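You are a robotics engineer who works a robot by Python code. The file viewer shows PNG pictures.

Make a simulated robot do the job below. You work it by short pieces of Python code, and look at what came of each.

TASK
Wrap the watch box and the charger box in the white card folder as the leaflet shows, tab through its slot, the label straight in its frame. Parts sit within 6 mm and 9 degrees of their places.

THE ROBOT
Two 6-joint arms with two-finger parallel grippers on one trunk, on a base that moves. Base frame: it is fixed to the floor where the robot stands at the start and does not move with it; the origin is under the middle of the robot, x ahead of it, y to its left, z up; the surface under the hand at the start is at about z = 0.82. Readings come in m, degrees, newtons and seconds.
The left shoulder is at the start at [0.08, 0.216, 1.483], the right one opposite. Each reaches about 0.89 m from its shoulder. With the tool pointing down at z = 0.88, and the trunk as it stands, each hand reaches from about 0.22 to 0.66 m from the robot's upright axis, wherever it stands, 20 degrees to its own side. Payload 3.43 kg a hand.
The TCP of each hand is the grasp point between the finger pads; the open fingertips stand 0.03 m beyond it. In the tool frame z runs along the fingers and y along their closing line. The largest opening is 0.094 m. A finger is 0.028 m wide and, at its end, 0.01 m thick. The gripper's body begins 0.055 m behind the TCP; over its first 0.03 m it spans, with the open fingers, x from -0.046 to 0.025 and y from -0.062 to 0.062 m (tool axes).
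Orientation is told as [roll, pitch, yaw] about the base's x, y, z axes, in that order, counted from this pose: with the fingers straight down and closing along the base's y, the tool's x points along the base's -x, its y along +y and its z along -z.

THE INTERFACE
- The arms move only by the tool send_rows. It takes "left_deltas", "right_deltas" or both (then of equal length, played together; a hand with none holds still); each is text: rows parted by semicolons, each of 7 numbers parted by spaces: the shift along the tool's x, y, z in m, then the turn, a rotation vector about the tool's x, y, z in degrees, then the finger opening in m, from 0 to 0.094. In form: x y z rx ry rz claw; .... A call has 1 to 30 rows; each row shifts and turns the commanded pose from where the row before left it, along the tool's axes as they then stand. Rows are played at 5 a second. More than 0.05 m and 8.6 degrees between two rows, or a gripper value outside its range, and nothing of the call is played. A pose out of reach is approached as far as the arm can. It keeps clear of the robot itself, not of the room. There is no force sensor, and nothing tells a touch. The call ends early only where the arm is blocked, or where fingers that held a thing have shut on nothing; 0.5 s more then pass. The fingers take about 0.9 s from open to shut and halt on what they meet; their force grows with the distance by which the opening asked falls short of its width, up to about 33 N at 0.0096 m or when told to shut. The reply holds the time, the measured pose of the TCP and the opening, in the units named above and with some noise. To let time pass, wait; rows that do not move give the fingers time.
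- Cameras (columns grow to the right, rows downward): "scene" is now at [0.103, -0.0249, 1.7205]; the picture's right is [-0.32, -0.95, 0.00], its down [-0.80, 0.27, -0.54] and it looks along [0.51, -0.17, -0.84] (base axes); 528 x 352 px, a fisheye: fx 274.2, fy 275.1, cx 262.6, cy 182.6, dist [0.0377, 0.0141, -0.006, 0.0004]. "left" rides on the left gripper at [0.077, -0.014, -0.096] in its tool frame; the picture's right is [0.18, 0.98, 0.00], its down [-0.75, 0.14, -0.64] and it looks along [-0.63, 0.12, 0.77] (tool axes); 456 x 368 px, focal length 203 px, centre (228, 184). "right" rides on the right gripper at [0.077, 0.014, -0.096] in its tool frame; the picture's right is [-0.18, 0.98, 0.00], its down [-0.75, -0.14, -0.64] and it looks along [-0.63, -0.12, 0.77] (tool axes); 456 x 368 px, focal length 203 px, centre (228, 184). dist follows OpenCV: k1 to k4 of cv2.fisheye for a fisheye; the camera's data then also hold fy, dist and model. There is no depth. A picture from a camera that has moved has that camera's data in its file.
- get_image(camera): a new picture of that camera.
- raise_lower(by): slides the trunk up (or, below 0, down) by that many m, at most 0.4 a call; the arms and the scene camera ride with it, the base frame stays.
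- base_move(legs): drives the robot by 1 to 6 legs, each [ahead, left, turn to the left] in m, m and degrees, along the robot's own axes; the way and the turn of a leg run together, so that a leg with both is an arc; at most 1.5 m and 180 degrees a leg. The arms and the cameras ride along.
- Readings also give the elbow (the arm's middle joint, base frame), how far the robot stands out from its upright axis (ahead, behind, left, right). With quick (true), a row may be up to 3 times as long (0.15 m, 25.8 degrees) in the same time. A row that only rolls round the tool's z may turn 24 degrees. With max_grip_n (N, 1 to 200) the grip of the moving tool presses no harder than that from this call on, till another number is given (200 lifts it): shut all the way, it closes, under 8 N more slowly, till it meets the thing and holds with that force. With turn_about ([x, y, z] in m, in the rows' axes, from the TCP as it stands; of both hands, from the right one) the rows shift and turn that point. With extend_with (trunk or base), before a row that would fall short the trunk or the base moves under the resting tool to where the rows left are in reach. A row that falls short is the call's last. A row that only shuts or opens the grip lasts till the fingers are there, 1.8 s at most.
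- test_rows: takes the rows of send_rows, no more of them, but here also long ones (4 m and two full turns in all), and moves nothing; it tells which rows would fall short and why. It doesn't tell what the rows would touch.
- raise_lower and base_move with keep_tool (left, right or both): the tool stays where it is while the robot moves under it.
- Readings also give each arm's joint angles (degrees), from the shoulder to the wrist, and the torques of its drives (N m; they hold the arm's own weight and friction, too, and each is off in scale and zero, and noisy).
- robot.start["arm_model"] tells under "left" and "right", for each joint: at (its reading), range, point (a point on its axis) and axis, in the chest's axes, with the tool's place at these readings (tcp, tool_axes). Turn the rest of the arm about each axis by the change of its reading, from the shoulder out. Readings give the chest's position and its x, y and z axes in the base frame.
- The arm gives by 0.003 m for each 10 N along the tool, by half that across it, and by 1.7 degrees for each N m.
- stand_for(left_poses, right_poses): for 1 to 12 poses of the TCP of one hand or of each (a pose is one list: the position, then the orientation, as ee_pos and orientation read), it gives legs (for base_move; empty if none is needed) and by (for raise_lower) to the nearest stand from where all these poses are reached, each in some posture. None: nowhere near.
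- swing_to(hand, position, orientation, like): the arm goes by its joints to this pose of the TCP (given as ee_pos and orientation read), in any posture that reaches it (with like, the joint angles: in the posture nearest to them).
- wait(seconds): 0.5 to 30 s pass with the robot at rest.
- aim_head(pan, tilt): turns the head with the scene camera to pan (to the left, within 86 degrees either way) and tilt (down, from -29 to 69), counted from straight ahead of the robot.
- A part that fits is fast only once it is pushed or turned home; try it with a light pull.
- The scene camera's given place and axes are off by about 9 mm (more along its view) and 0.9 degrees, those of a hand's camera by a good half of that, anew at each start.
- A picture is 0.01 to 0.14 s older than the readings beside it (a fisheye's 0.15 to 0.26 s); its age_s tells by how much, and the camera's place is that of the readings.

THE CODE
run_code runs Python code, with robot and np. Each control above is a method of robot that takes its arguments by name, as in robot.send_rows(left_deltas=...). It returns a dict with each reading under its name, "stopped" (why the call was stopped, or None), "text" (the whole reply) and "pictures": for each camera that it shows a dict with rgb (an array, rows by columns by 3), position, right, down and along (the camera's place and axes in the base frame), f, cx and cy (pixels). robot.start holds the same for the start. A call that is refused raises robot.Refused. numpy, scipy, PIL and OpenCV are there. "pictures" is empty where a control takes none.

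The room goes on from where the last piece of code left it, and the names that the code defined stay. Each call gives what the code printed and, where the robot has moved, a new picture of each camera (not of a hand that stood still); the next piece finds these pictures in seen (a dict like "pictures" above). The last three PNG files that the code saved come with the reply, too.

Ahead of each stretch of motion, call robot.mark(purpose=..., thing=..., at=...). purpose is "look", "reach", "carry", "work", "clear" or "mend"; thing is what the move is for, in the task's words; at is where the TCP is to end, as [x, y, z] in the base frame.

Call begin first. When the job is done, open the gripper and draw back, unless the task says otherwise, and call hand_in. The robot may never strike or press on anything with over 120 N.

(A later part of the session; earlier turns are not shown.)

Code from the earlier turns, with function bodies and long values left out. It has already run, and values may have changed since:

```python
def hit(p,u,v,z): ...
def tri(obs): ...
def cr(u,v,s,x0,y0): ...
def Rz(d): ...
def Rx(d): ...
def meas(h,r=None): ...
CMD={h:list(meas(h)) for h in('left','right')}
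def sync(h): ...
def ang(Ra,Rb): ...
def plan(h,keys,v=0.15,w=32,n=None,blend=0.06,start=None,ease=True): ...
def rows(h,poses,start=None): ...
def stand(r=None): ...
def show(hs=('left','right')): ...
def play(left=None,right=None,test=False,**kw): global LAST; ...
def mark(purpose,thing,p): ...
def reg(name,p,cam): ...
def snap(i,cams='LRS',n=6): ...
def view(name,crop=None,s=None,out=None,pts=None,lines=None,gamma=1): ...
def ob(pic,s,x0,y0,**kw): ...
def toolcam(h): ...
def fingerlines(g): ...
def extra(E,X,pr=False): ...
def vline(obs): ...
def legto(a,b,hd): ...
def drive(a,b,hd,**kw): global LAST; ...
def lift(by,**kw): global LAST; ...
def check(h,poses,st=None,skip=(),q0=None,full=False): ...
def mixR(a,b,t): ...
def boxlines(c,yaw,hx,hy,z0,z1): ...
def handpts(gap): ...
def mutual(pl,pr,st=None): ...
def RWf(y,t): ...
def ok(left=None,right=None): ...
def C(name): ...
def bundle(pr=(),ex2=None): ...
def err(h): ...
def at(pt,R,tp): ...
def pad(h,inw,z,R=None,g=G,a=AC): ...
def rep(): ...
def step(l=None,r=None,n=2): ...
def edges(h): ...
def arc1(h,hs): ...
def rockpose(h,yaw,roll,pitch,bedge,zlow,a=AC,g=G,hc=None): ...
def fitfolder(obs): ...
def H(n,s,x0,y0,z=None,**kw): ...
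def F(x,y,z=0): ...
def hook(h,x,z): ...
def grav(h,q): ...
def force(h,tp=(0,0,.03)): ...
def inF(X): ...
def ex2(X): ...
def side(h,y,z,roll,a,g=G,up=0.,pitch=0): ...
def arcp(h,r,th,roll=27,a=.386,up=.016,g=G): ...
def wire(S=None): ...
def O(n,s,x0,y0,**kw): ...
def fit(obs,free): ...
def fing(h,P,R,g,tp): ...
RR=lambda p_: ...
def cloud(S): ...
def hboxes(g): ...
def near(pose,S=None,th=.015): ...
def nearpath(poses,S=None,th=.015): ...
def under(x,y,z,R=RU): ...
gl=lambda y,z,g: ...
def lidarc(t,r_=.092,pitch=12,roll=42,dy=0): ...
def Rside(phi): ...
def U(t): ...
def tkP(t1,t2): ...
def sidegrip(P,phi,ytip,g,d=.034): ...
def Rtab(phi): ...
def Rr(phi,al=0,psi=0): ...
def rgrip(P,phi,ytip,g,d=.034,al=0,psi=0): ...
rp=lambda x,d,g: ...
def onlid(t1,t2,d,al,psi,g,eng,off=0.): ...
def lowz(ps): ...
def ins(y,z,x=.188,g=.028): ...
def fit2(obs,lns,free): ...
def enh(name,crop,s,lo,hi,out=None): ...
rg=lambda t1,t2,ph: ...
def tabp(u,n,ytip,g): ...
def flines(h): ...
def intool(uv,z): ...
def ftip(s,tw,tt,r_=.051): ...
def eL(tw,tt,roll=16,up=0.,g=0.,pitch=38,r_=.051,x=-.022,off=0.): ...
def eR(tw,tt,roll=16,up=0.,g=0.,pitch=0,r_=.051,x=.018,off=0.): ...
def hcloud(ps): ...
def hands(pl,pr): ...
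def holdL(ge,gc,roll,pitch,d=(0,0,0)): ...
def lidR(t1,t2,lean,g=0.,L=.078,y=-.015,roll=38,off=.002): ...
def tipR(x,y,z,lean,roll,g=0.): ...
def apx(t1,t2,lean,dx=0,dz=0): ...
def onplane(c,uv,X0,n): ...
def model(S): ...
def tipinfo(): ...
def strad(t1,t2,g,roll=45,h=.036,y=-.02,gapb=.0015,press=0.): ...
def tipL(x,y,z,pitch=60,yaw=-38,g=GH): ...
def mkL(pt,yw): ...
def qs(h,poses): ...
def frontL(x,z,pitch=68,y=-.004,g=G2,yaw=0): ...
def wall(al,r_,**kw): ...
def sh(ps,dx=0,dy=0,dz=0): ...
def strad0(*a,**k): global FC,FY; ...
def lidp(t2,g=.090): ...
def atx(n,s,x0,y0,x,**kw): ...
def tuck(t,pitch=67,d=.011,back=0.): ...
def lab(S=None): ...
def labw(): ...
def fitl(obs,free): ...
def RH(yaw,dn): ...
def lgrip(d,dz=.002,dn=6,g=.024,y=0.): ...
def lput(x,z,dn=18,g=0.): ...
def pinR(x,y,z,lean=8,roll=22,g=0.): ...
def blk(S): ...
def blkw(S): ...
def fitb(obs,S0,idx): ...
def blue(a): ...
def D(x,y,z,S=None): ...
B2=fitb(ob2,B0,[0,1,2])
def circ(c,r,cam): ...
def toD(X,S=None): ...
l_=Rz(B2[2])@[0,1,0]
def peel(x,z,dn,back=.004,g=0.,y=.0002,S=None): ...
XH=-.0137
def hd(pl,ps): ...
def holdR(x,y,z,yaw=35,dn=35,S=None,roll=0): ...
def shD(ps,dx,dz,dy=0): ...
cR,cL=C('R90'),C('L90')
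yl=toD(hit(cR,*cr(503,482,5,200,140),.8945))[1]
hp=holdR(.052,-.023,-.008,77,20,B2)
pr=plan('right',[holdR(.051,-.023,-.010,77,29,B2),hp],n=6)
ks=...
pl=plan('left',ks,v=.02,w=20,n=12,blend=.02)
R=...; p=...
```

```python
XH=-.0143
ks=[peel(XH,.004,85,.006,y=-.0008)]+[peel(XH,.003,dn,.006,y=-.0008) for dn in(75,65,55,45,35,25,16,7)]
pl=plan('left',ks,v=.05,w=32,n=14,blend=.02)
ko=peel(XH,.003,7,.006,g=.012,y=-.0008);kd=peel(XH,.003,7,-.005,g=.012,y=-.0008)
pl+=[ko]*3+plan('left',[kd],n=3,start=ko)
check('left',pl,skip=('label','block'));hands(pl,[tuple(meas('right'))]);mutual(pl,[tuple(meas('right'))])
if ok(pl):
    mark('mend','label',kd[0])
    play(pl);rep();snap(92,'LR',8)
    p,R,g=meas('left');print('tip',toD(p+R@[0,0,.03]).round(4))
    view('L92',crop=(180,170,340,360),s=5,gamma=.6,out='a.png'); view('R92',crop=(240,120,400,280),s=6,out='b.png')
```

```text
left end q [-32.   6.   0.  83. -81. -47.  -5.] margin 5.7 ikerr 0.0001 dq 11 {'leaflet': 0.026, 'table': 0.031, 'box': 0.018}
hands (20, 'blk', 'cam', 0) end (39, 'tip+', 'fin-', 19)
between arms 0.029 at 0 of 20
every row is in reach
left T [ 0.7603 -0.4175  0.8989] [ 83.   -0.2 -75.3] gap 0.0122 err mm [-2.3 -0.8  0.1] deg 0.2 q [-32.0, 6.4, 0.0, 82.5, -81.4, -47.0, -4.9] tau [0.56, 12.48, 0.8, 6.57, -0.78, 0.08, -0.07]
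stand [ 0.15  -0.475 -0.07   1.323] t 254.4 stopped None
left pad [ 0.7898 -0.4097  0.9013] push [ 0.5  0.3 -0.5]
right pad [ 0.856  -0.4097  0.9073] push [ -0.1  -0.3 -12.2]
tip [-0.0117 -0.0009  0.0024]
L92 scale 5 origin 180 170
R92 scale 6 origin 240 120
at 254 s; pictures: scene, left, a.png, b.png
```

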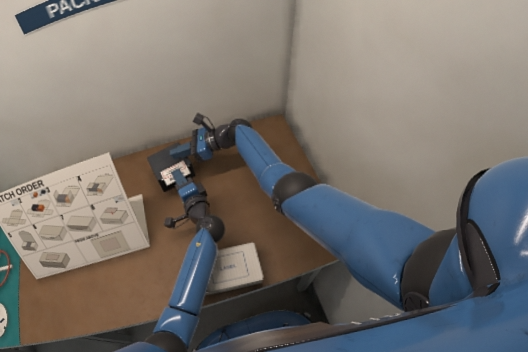

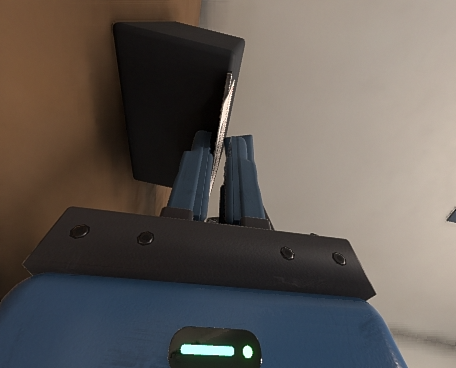

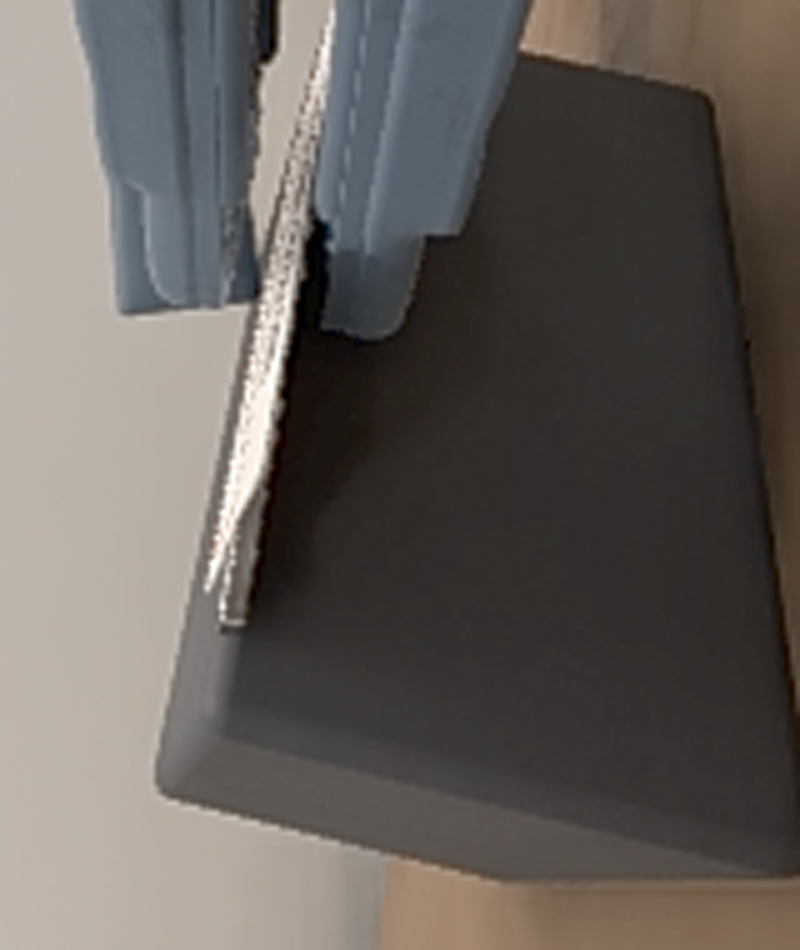

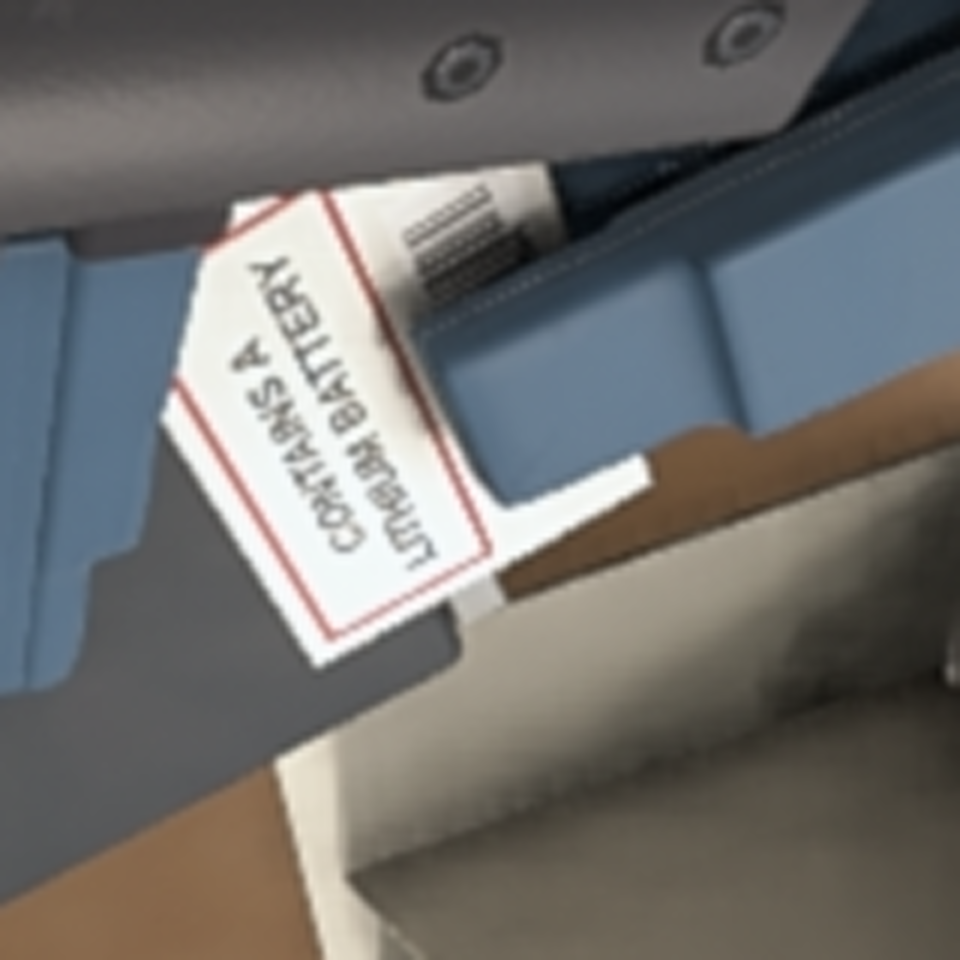

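```python
k1=peel(XH,.003,7,-.008,g=.012,y=-.0005);k2=(k1[0],k1[1],0.);k3=shD(k2,-.006,.007)
pl=[k1,k2,k2,k2]+plan('left',[k3],n=4,start=k2)
mark('work','label',k3[0])
play(pl);rep();snap(93,'LR',8)
p,R,g=meas('left');print('tip',toD(p+R@[0,0,.03]).round(4))
view('L93',crop=(180,170,340,360),s=5,gamma=.6,out='a.png'); view('R93',crop=(240,120,400,280),s=6,out='b.png')
```

```text
left T [ 0.7643 -0.4169  0.8979] [ 81.7   0.1 -75.5] gap 0.0036 err mm [ 4.7  0.3 -7.6] deg 1.3 q [-31.9, 6.1, 0.0, 83.8, -79.0, -47.1, -7.4] tau [-0.89, 16.78, 0.61, 13.38, -3.51, -0.45, -0.03]
stand [ 0.154 -0.476 -0.076  1.323] t 256.7 stopped None
left pad [ 0.7933 -0.4094  0.8954] push [-12.4   1.5  16.1]
right pad [ 0.8606 -0.4095  0.9081] push [ -0.1  -0.4 -16. ]
tip [-0.0078 -0.0015  0.0008]
L93 scale 5 origin 180 170
R93 scale 6 origin 240 120
at 257 s; pictures: scene, right, left, a.png, b.png
```

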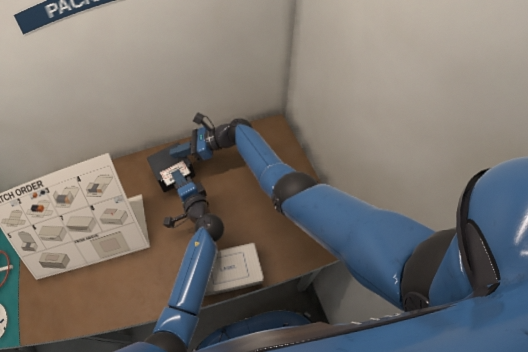

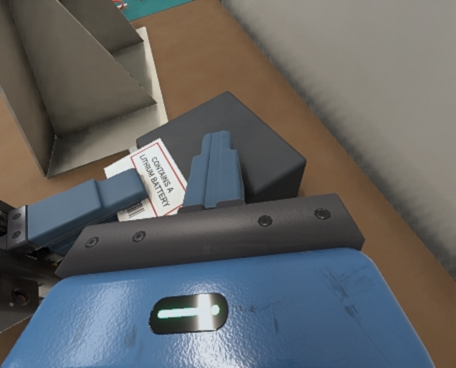

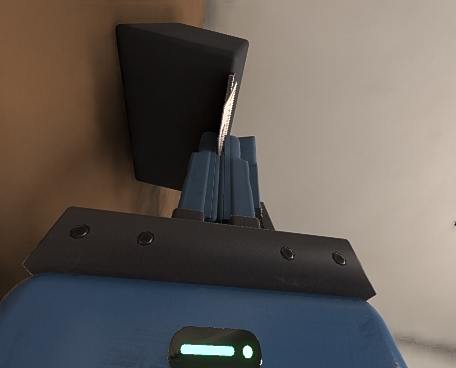

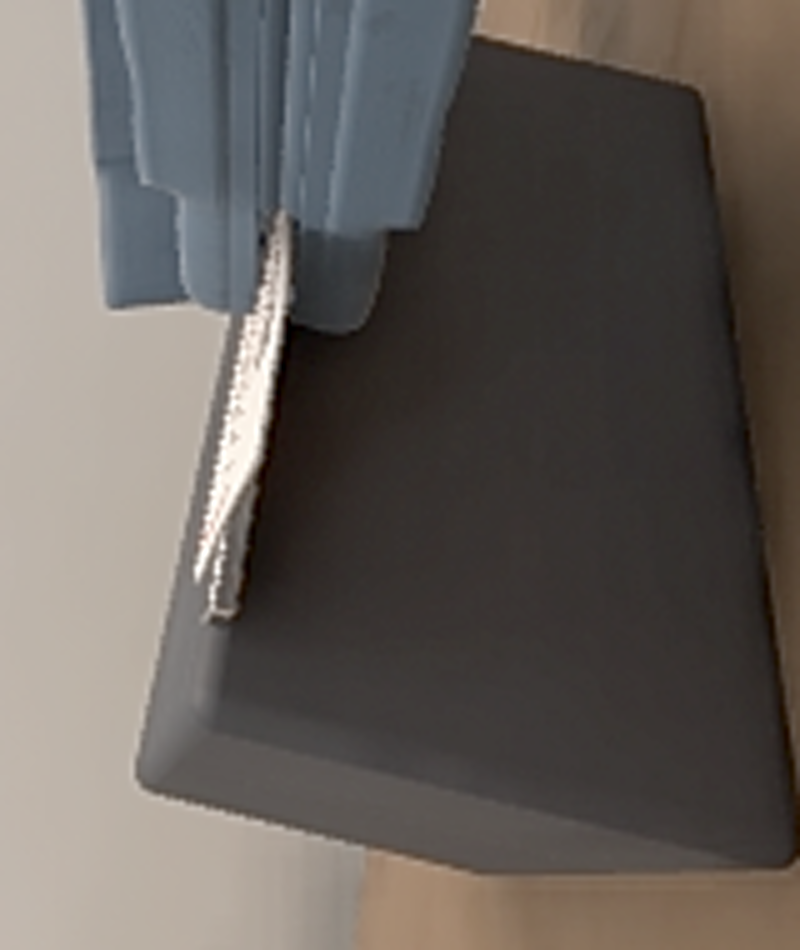

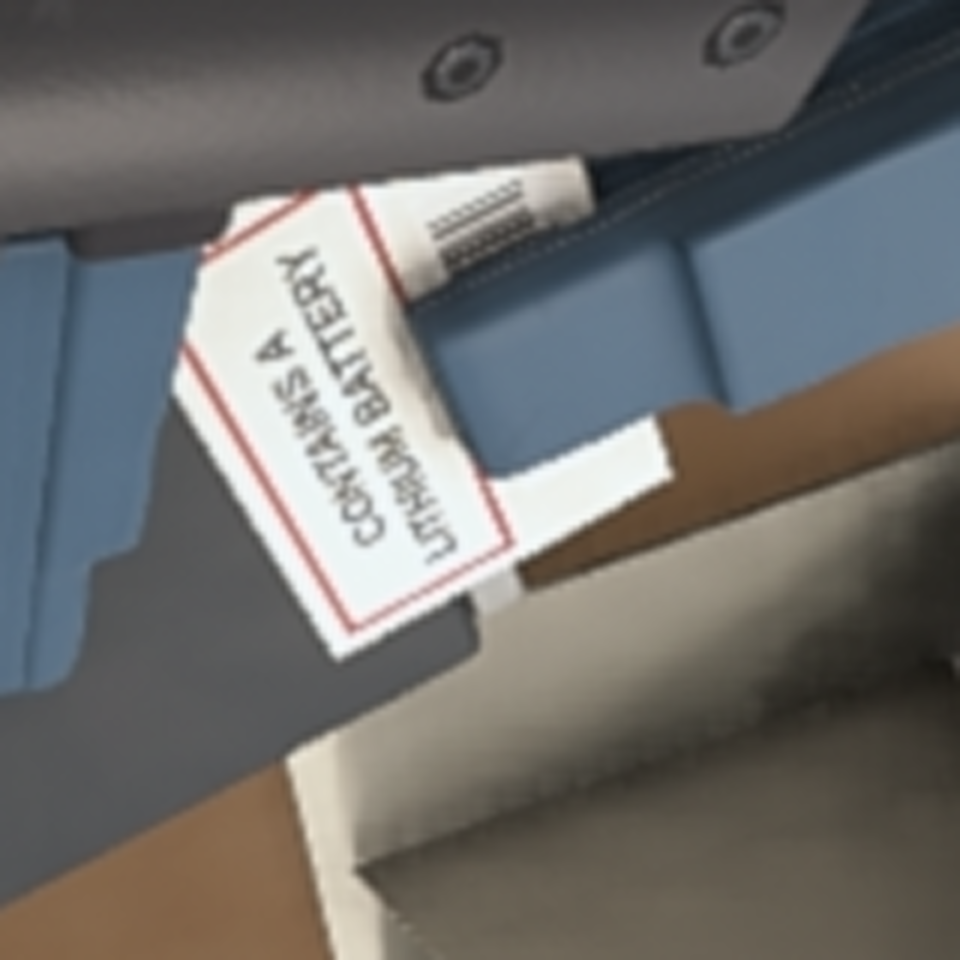

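```python
k0=peel(XH,.003,7,-.0075,g=0.,y=-.0005);k1=(k0[0],k0[1],.012);k2=peel(XH,.003,7,-.0052,g=.012,y=-.0005);k3=(k2[0],k2[1],0.)
pl=plan('left',[k0],n=2)+[k1,k1,k2,k2,k3,k3]
mark('mend','label',k3[0])
play(pl);rep();snap(94,'LR',8)
p,R,g=meas('left');print('tip',toD(p+R@[0,0,.03]).round(4))
view('L94',crop=(180,170,340,360),s=5,gamma=.6,out='a.png'); view('R94',crop=(240,120,400,280),s=6,out='b.png')
```

```text
left T [ 0.761  -0.4173  0.8987] [ 83.4   0.  -75.5] gap 0.0008 err mm [-1.7 -0.9 -0.1] deg 0.4 q [-32.0, 6.2, 0.0, 82.4, -82.2, -46.7, -4.4] tau [0.86, 13.46, 0.66, 7.7, -0.98, 0.39, -0.08]
stand [ 0.15  -0.476 -0.07   1.322] t 259.1 stopped None
left pad [ 0.7899 -0.4098  0.8956] push [ 2.6 -0.2  1. ]
right pad [ 0.8554 -0.4084  0.9084] push [  0.2  -0.1 -12.3]
tip [-0.011  -0.001   0.0025]
L94 scale 5 origin 180 170
R94 scale 6 origin 240 120
at 259 s; pictures: scene, right, a.png, b.png
```

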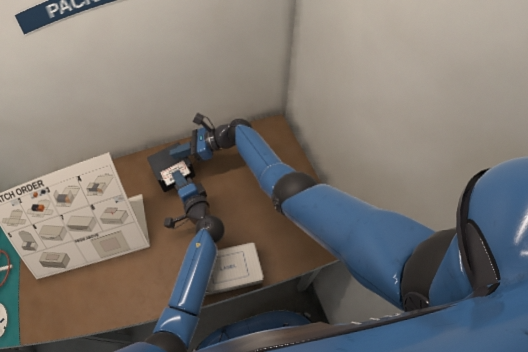

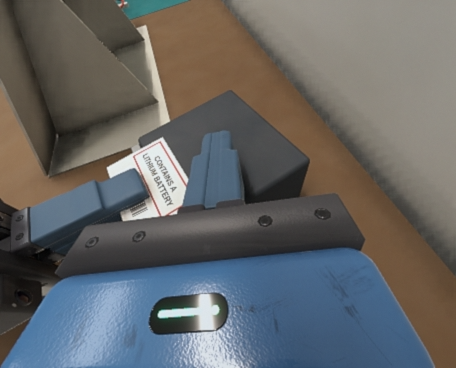

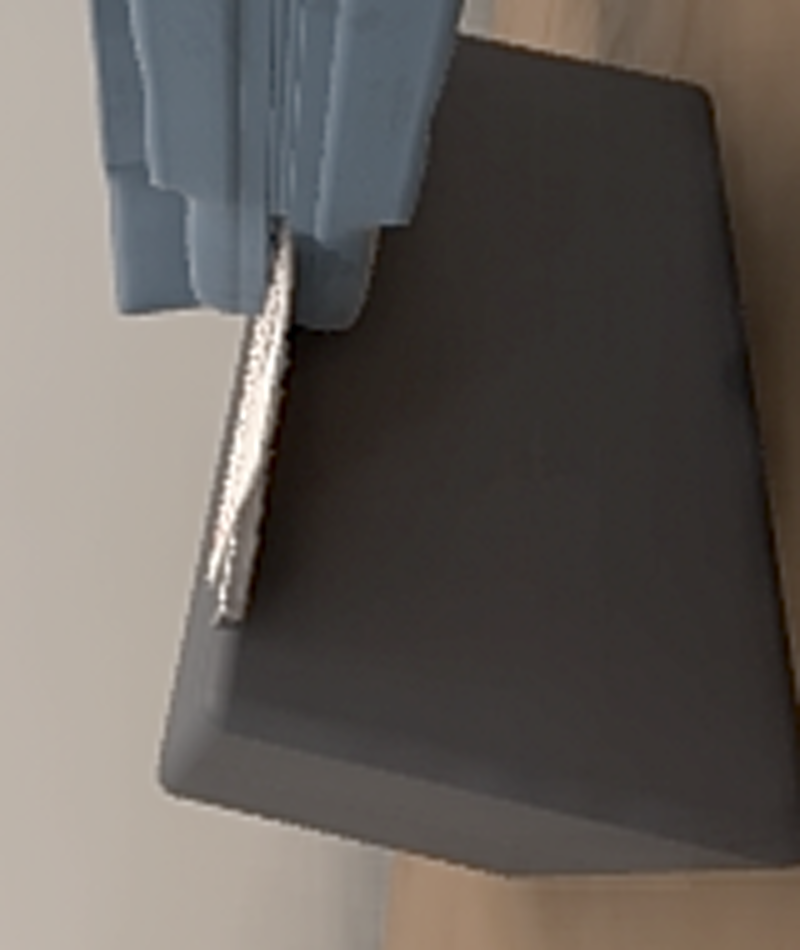

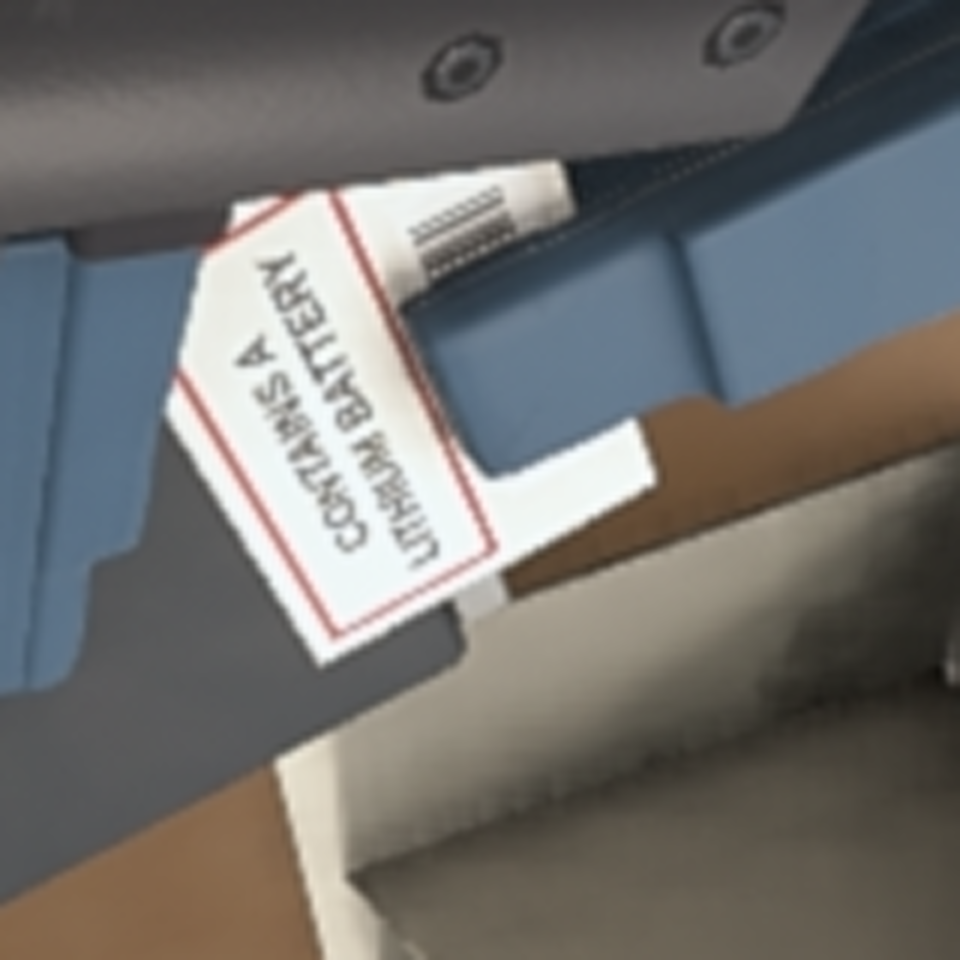

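```python
k4=shD(k3,-.007,.007)
mark('work','label',k4[0])
play(plan('left',[k4],n=4));rep();snap(95,'LR',8)
p,R,g=meas('left');print('tip',toD(p+R@[0,0,.03]).round(4))
view('L95',crop=(180,170,340,360),s=5,gamma=.6,out='a.png'); view('R95',crop=(240,120,400,280),s=6,out='b.png')
```

```text
left T [ 0.7616 -0.4167  0.8991] [ 82.5   0.1 -75.4] gap 0.0009 err mm [ 5.7  1.5 -6.7] deg 0.5 q [-32.2, 5.8, 0.0, 83.9, -80.0, -47.2, -6.7] tau [-4.1, 15.33, 1.04, 12.23, -2.56, 0.21, -0.08]
stand [ 0.154 -0.475 -0.063  1.323] t 260.1 stopped None
left pad [ 0.7904 -0.4091  0.8956] push [-15.4  -3.3  12.8]
right pad [ 0.8594 -0.4093  0.9082] push [ -0.   -0.1 -15.7]
tip [-0.0103 -0.0005  0.0024]
L95 scale 5 origin 180 170
R95 scale 6 origin 240 120
at 260 s; pictures: scene, right, a.png, b.png
```

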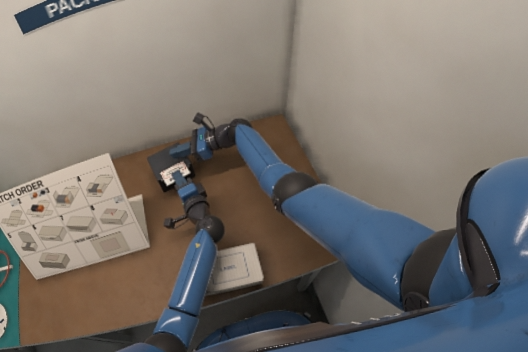

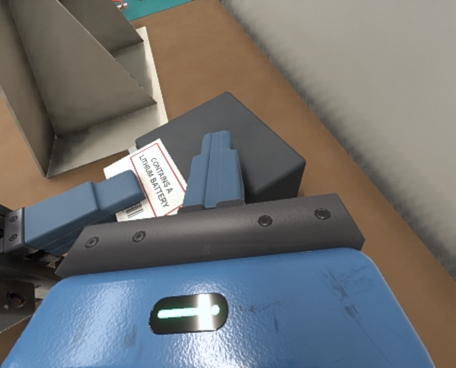

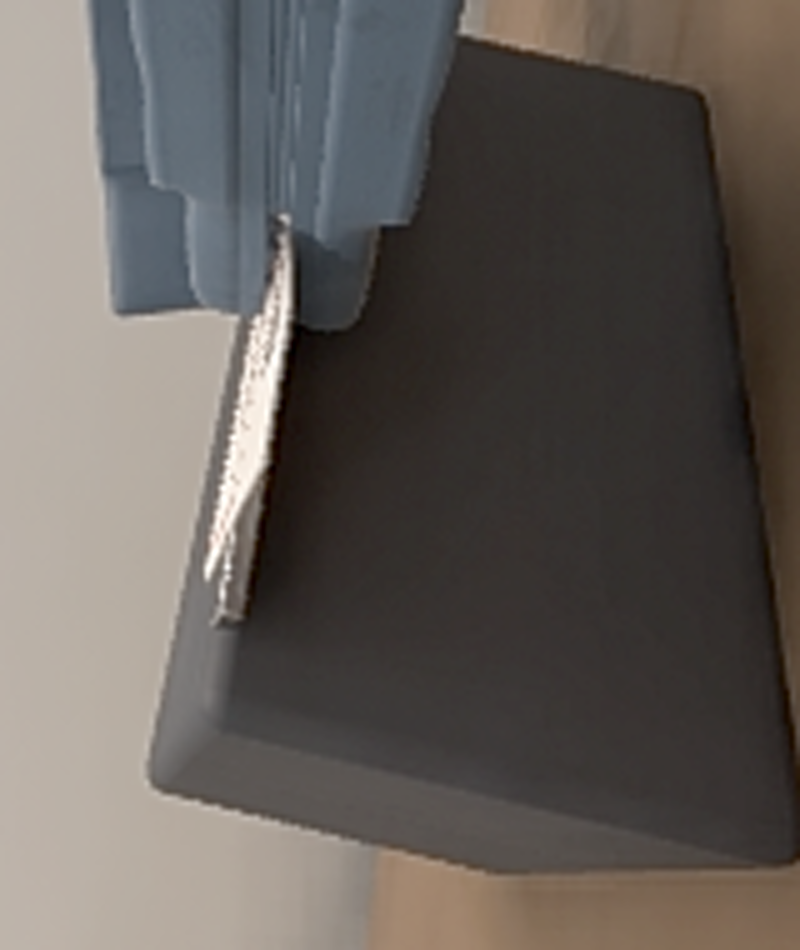

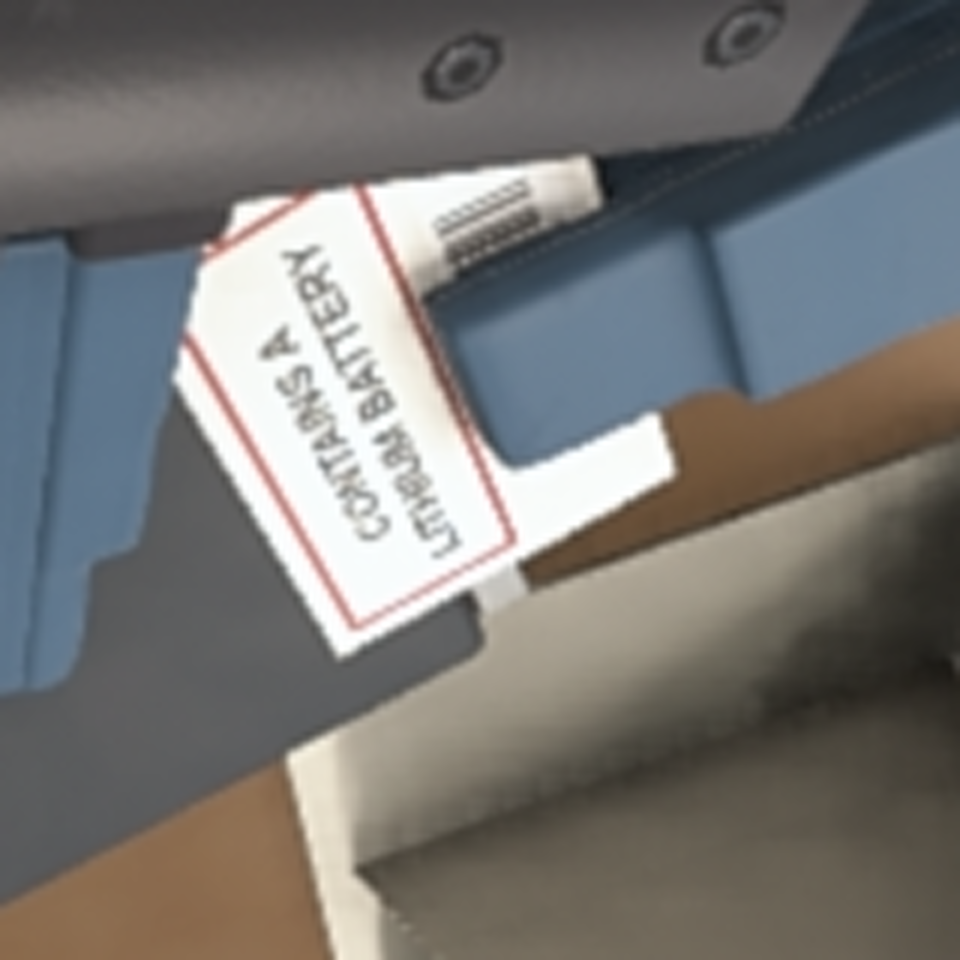

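```python
k5=shD(k3,-.013,.016)
pr=plan('right',[holdR(.054,-.023,-.019,77,20,B2)],n=5)
play([k4]+plan('left',[k5],n=6),pr);rep();snap(96,'LR',8)
p,R,g=meas('left');print('tip',toD(p+R@[0,0,.03]).round(4))
view('L96',crop=(180,170,340,360),s=5,gamma=.6,out='a.png'); view('R96',crop=(240,120,400,280),s=6,out='b.png')
```

```text
left T [ 0.7601 -0.4166  0.8999] [ 81.1   0.3 -75.4] gap 0.0013 err mm [ 10.    3.1 -14.9] deg 1.9 q [-32.2, 5.6, 0.0, 85.2, -77.2, -47.7, -9.4] tau [-5.89, 22.17, 0.59, 20.83, -6.04, 0.35, -0.17]
right T [ 0.8614 -0.4366  0.9171] [   3.2   72.8 -100. ] gap 0.0002 err mm [ 8.2  0.1 21.2] deg 3.0 q [-6.3, 47.0, 0.0, 27.0, 77.8, -67.1, 78.4] tau [0.07, -5.05, -0.07, -7.96, -6.73, 1.67, -0.1]
stand [ 0.156 -0.475 -0.063  1.322] t 261.6 stopped None
left pad [ 0.7889 -0.4091  0.8959] push [-27.4  -3.   33.4]
right pad [ 0.8679 -0.4087  0.9082] push [  0.4  -0.3 -38.8]
tip [-0.0118 -0.0001  0.0025]
L96 scale 5 origin 180 170
R96 scale 6 origin 240 120
at 262 s; pictures: scene, right, a.png, b.png
```

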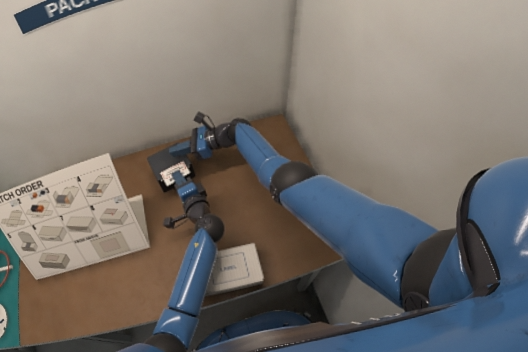

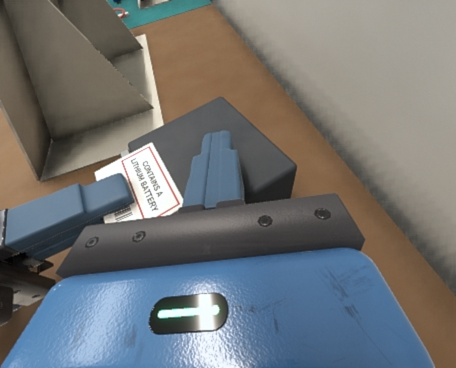

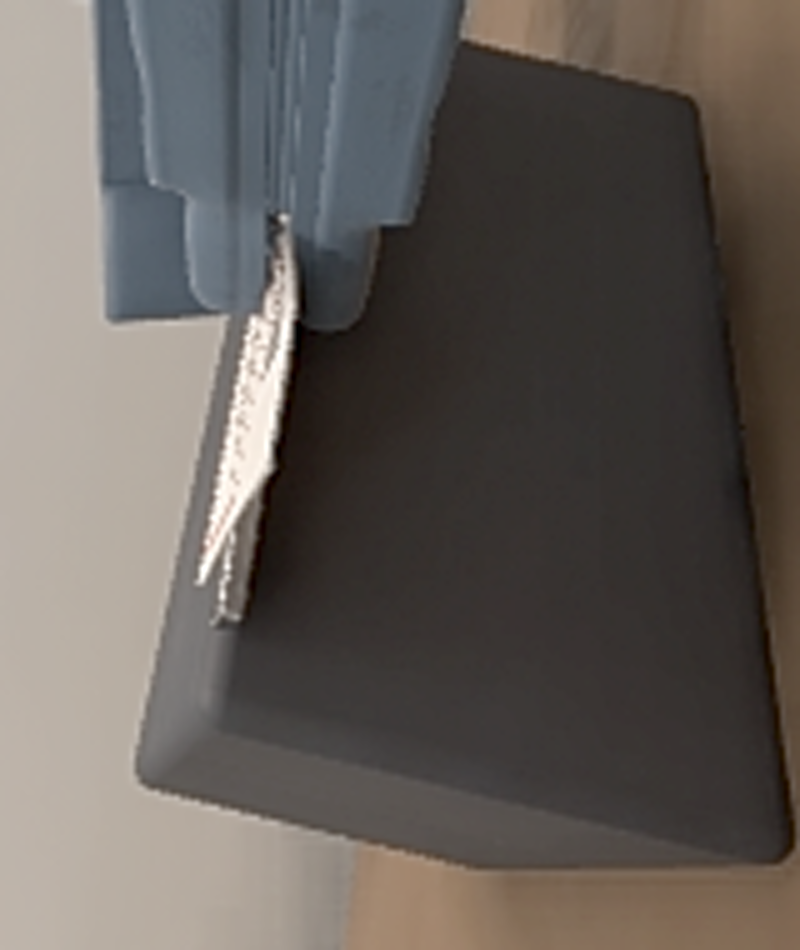

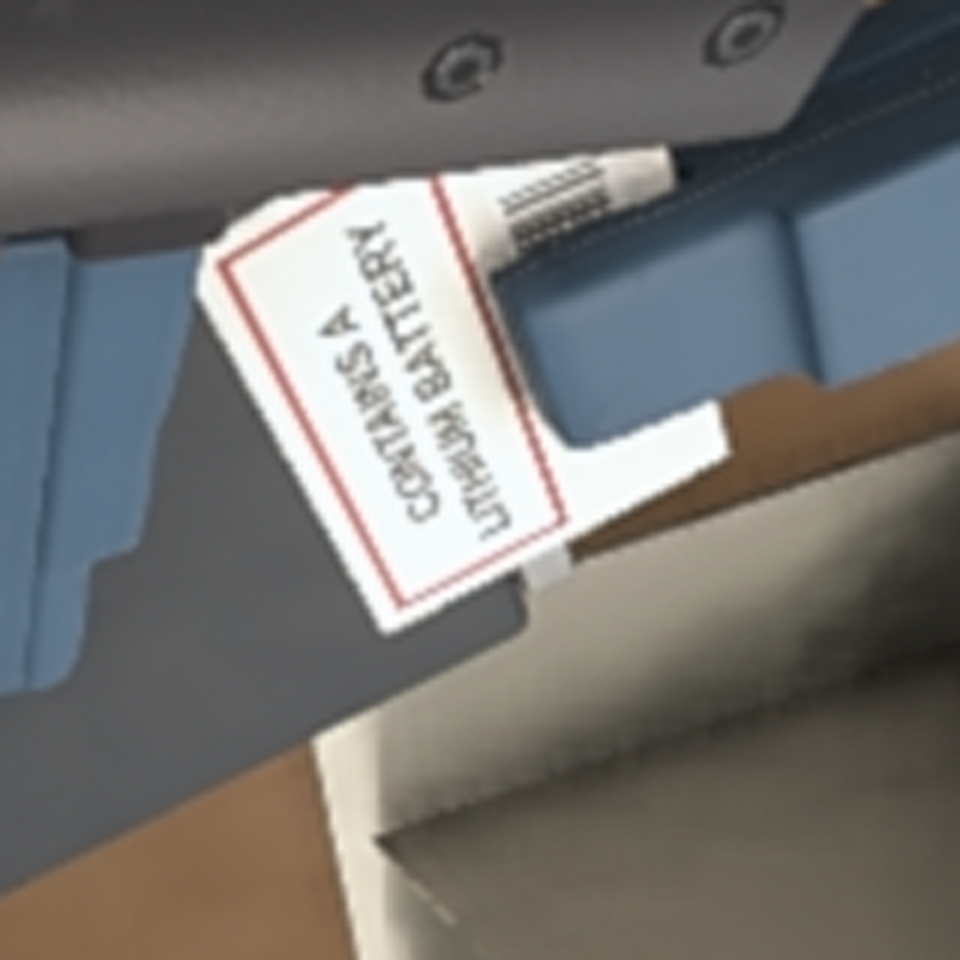

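```python
k0=peel(XH,.003,7,-.0045,g=0.,y=-.0005);k1=(k0[0],k0[1],.022);k2=shD(k1,0,.011+.008)
pr=plan('right',[holdR(.054,-.023,-.008,77,20,B2)],n=5)
pl=plan('left',[k0],n=4)+[k1]*3+plan('left',[shD(k1,0,.009)],n=3,start=k1)+plan('left',[k2],n=6,start=shD(k1,0,.009))
mark('mend','label',k2[0])
play(pl,pr);rep();snap(97,'LR',8)
p,R,g=meas('left');print('tip',toD(p+R@[0,0,.03]).round(4))
view('L97',crop=(180,170,340,360),s=5,gamma=.6,out='a.png'); view('R97',crop=(240,120,400,280),s=6,out='b.png')
```

```text
left T [ 0.7647 -0.4165  0.9125] [ 82.1   0.2 -75.4] gap 0.0248 err mm [ 2.7  0.1 -5.4] deg 0.9 q [-31.9, 6.2, 0.0, 86.1, -77.2, -47.6, -10.6] tau [-0.56, 23.73, 0.79, 15.24, -3.93, 1.0, -0.16]
right T [ 0.8546 -0.4369  0.919 ] [   1.8   71.2 -101.6] gap 0.0002 err mm [ 1.4 -0.3 12.1] deg 1.4 q [-6.4, 44.4, 0.0, 33.3, 74.6, -67.6, 83.4] tau [-0.45, 9.65, 0.12, 0.15, -2.33, 0.21, -0.12]
stand [ 0.152 -0.475 -0.058  1.322] t 265.3 stopped None
left pad [ 0.7951 -0.4086  0.9207] push [-0.3 -0.5 18.2]
right pad [ 0.8611 -0.4093  0.9093] push [ -0.9  -0.1 -16.4]
tip [-0.0073 -0.0011  0.0156]
L97 scale 5 origin 180 170
R97 scale 6 origin 240 120
at 265 s; pictures: scene, right, left, a.png, b.png
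```

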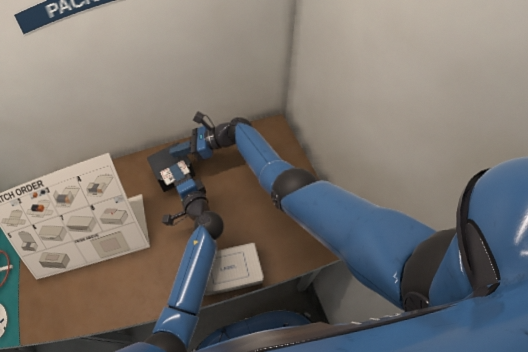

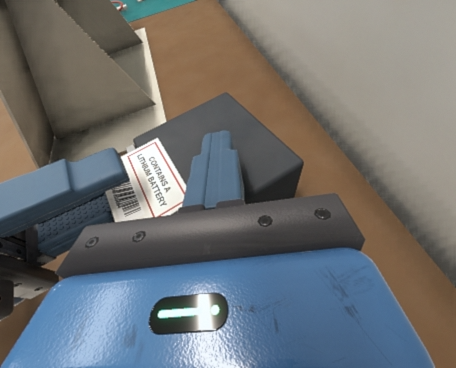

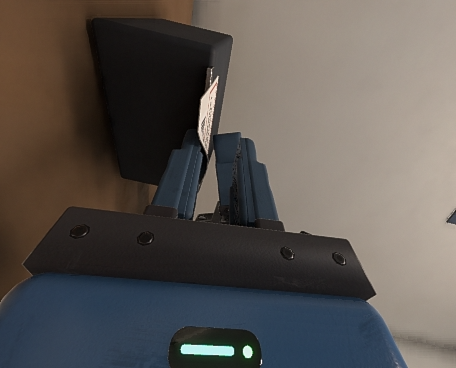

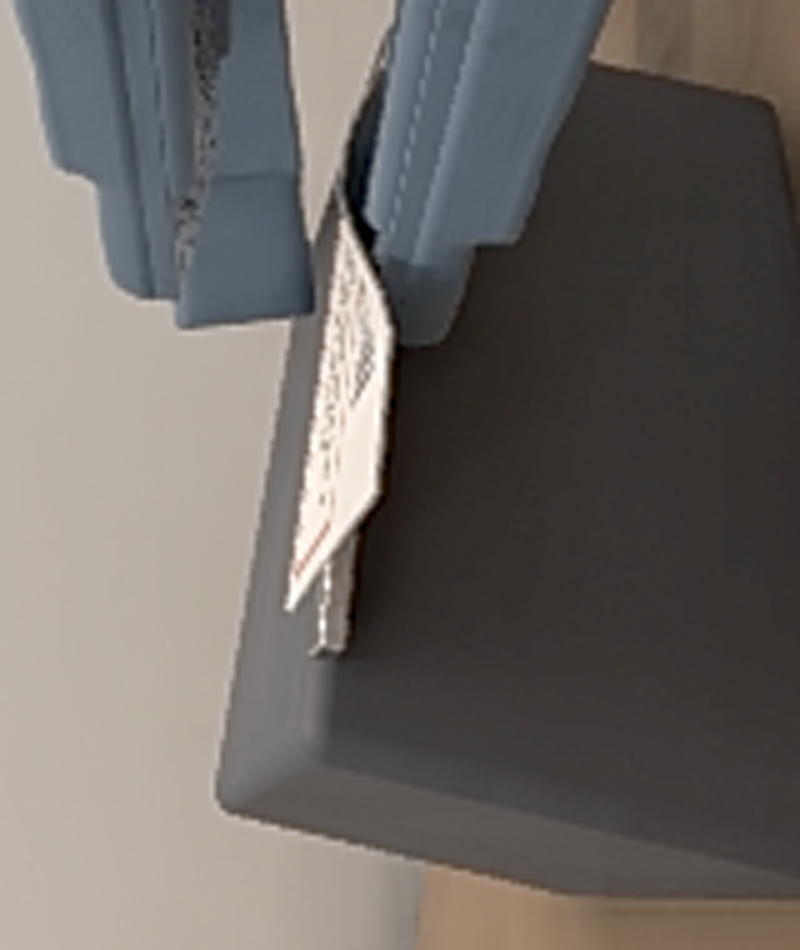

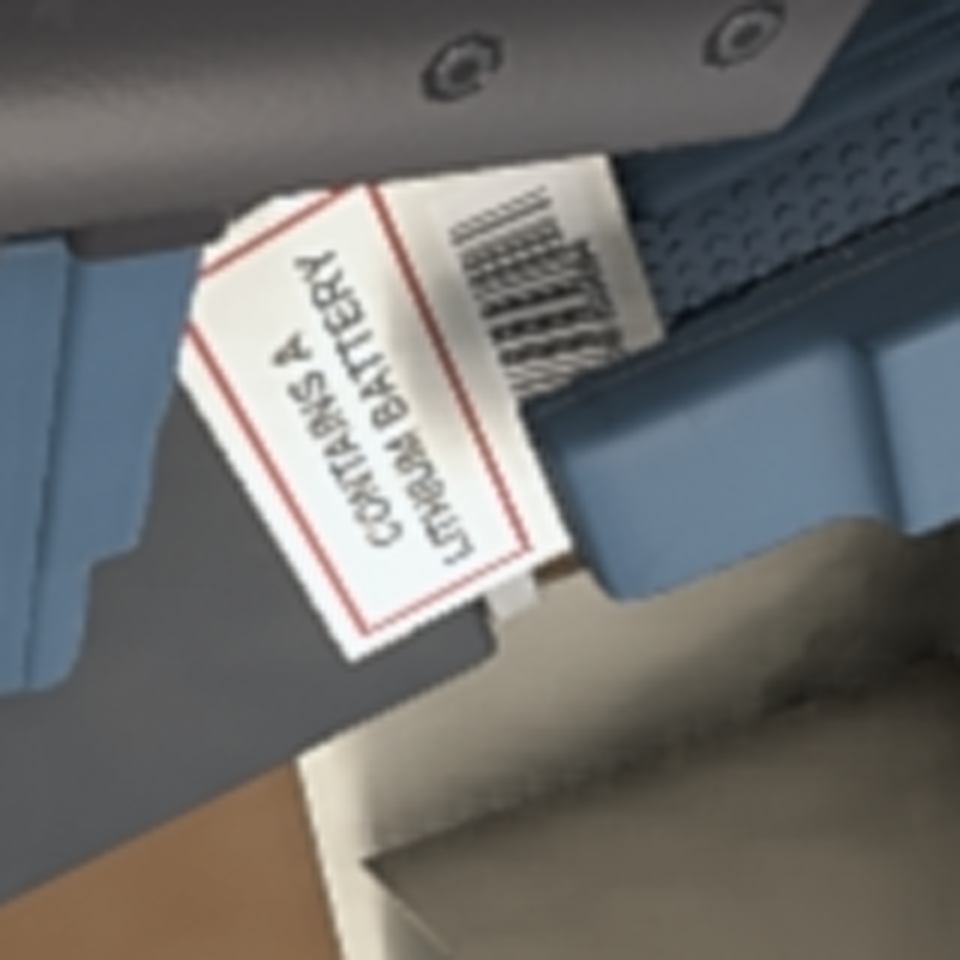

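```python
c=C('L97');u=Rz(B2[2])@[1,0,0]
for nm,uv in(('FL',(380,495)),('k1',(393,335)),('peak',(340,195)),('r',(385,50))):
    print(nm,[toD(onplane(c,cr(*uv,5,180,170),D(x,0,0,B2),u)).round(4) for x in(-.028,-.030,-.032)])
for y in(-.02,-.028,.028): print(y,hd([peel(XH,.003,7,-.004,g=.022,y=y),peel(XH-.02,.03,7,-.004,g=0,y=y)],tuple(meas('right'))));check('left',[peel(XH,.003,7,0,g=.0,y=y)],skip=('label','block'))
cR=C('R97')
for nm,ur in(('BL',(352,660)),('BR?',(180,372)),('redFL',(532,550)),('lipF',(540,603)),('lipB',(497,622))): print(nm,toD(hit(cR,*cr(*ur,6,240,120),.8955)).round(4))
```

```text
FL [array([-0.028 ,  0.0396,  0.0039]), array([-0.03  ,  0.0402,  0.0043]), array([-0.032 ,  0.0409,  0.0047])]
k1 [array([-0.028 ,  0.0213,  0.0041]), array([-0.03  ,  0.0223,  0.0045]), array([-0.032 ,  0.0234,  0.0049])]
peak [array([-0.028 ,  0.004 ,  0.0125]), array([-0.03  ,  0.0054,  0.0127]), array([-0.032 ,  0.0067,  0.013 ])]
r [array([-0.028, -0.022,  0.009]), array([-0.03  , -0.0202,  0.0094]), array([-0.032 , -0.0184,  0.0097])]
-0.02 33
left end q [-34.   8.   0.  81. -82. -49.  -4.] margin 65.8 ikerr 0.0 dq 6 {'leaflet': 0.074, 'table': 0.032, 'box': 0.018}
-0.028 27
left end q [-35.   9.   0.  79. -82. -50.  -4.] margin 65.2 ikerr 0.0 dq 7 {'table': 0.032, 'box': 0.019}
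0.028 58
left end q [-29.   2.   0.  88. -80. -45.  -7.] margin 59.3 ikerr 0.0 dq 4 {'leaflet': 0.033, 'lbase': 0.078, 'table': 0.032, 'box': 0.017}
BL [0.0219 0.0441 0.0027]
BR? [ 0.0217 -0.0217  0.0027]
redFL [-0.0098  0.0417  0.0027]
lipF [-0.0077  0.0537  0.0027]
lipB [-0.0005  0.0528  0.0027]
at 265 s; pictures: none, as the robot has not moved
```

```python
k0=peel(XH,.004,7,-.0035,g=.022,y=-.001);k1=peel(XH,.003,7,-.0045,g=.016,y=-.028);k2=(k1[0],k1[1],0.);k3=shD(k2,-.002,.006)
pl=plan('left',[k0,k1],v=.04)+[k2]*3+plan('left',[k3],n=4,start=k2)
mark('mend','label',k3[0])
play(pl);rep();snap(98,'LR',8)
p,R,g=meas('left');print('tip',toD(p+R@[0,0,.03]).round(4))
view('L98',crop=(180,170,340,368),s=5,gamma=.6,out='a.png'); view('R98',crop=(240,120,400,280),s=6,out='b.png')
```

```text
left T [ 0.7674 -0.4445  0.8996] [ 82.4  -0.4 -75.7] gap 0.0006 err mm [ 0.3 -0.8 -5.3] deg 0.8 q [-34.6, 9.3, 0.0, 79.5, -81.0, -49.1, -4.5] tau [0.8, 21.03, 0.79, 13.72, -3.55, -0.19, -0.33]
stand [ 0.153 -0.476 -0.081  1.322] t 269.3 stopped None
left pad [ 0.7963 -0.4372  0.8959] push [-3.1  1.9 15.4]
right pad [ 0.8613 -0.4097  0.9082] push [ -0.3  -1.  -14.5]
tip [-0.0118 -0.0291  0.0028]
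L98 scale 5 origin 180 170
R98 scale 6 origin 240 120
at 269 s; pictures: scene, left, a.png, b.png
```

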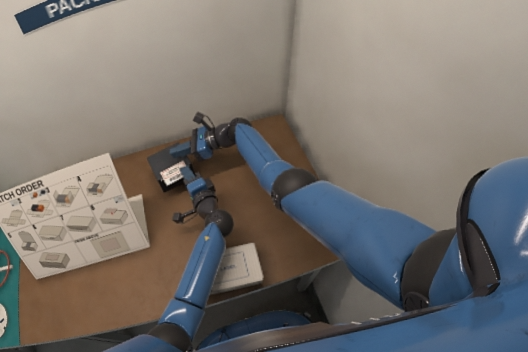

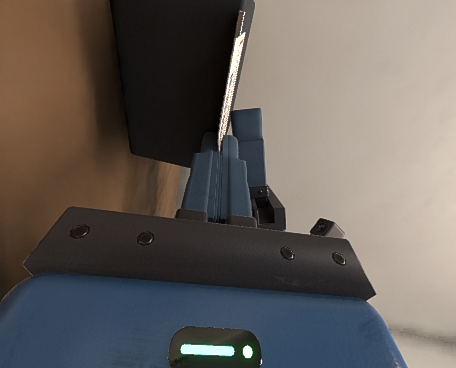

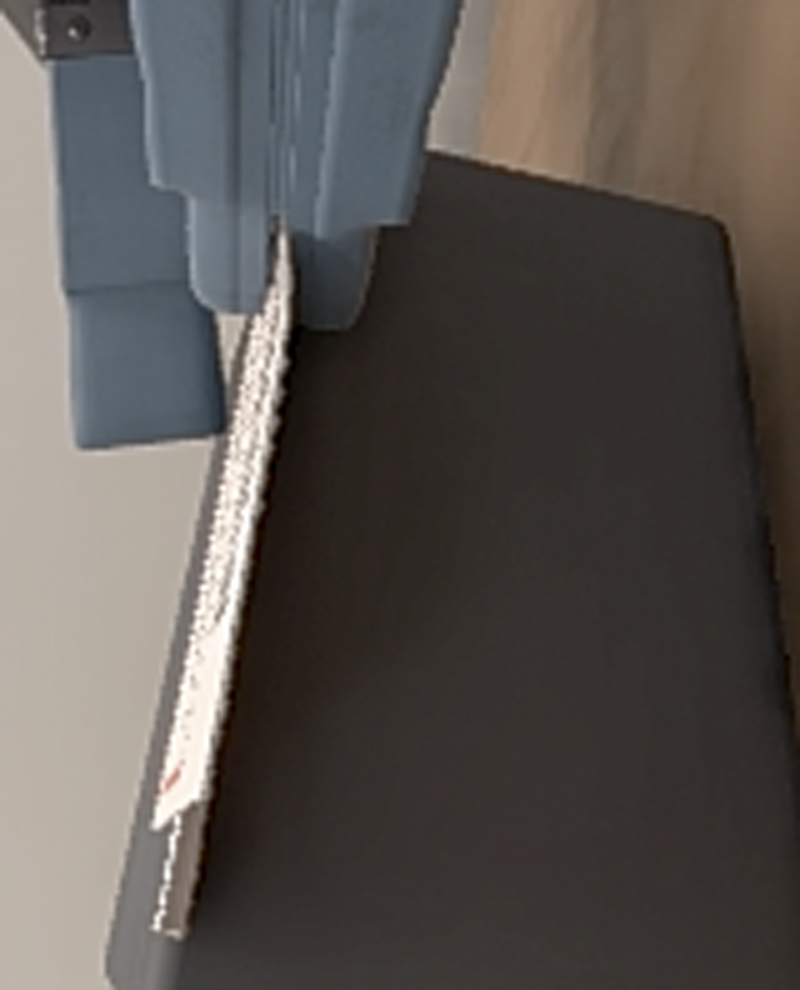

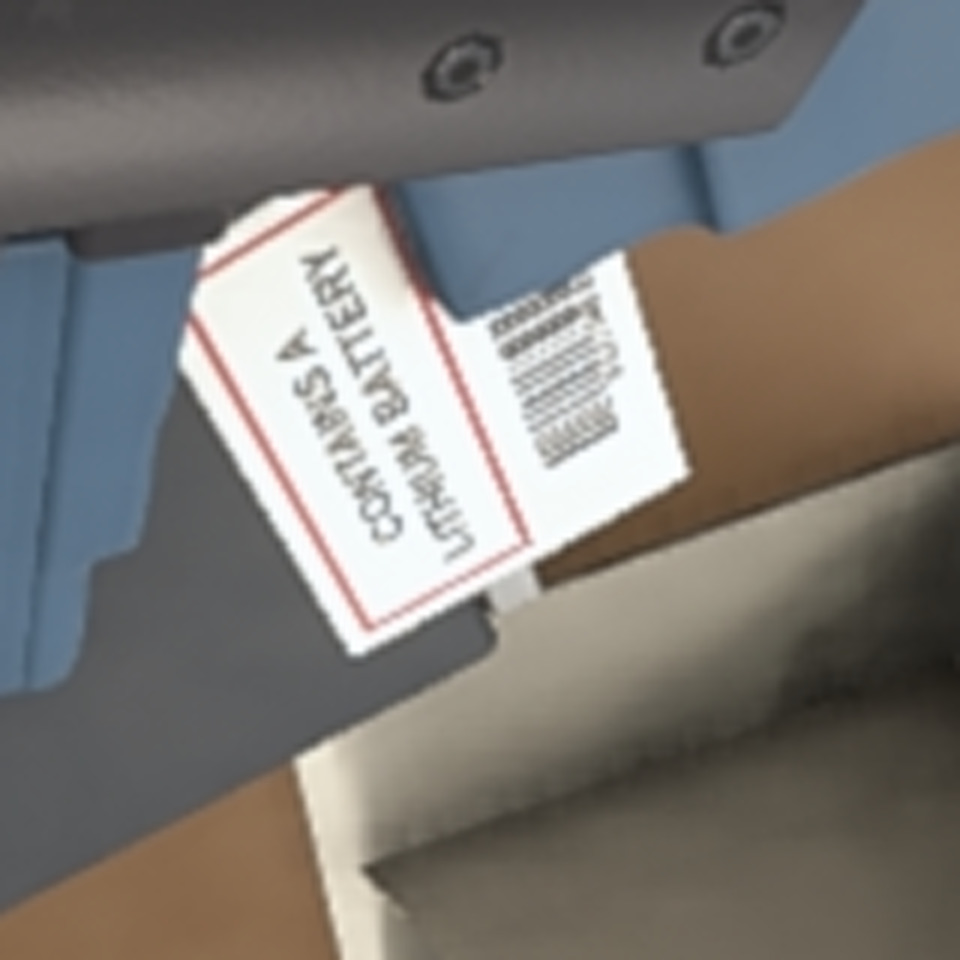

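```python
kd=shD(k2,-.003,-.008);ku=shD(k2,-.002,.004)
pl=plan('left',[kd],n=5)+[kd]*2+plan('left',[ku],n=4,start=kd)
play(pl);rep();snap(99,'LR',8)
p,R,g=meas('left');print('tip',toD(p+R@[0,0,.03]).round(4))
view('L99',crop=(180,170,340,368),s=5,gamma=.6,out='a.png'); view('R99',crop=(240,120,400,280),s=6,out='b.png')
```

```text
left T [ 0.7673 -0.4446  0.8993] [ 82.8  -0.1 -75.7] gap 0.0005 err mm [ 0.2 -0.9 -3.6] deg 0.4 q [-34.6, 9.5, 0.0, 78.9, -81.8, -49.1, -4.0] tau [1.12, 17.76, 0.9, 11.57, -2.82, -0.36, -0.22]
stand [ 0.152 -0.475 -0.076  1.323] t 271.5 stopped None
left pad [ 0.7962 -0.4372  0.8958] push [-3.4  2.2 11. ]
right pad [ 0.8609 -0.4114  0.908 ] push [  0.1  -0.3 -14.1]
tip [-0.0119 -0.0291  0.0027]
L99 scale 5 origin 180 170
R99 scale 6 origin 240 120
at 272 s; pictures: scene, a.png, b.png
```

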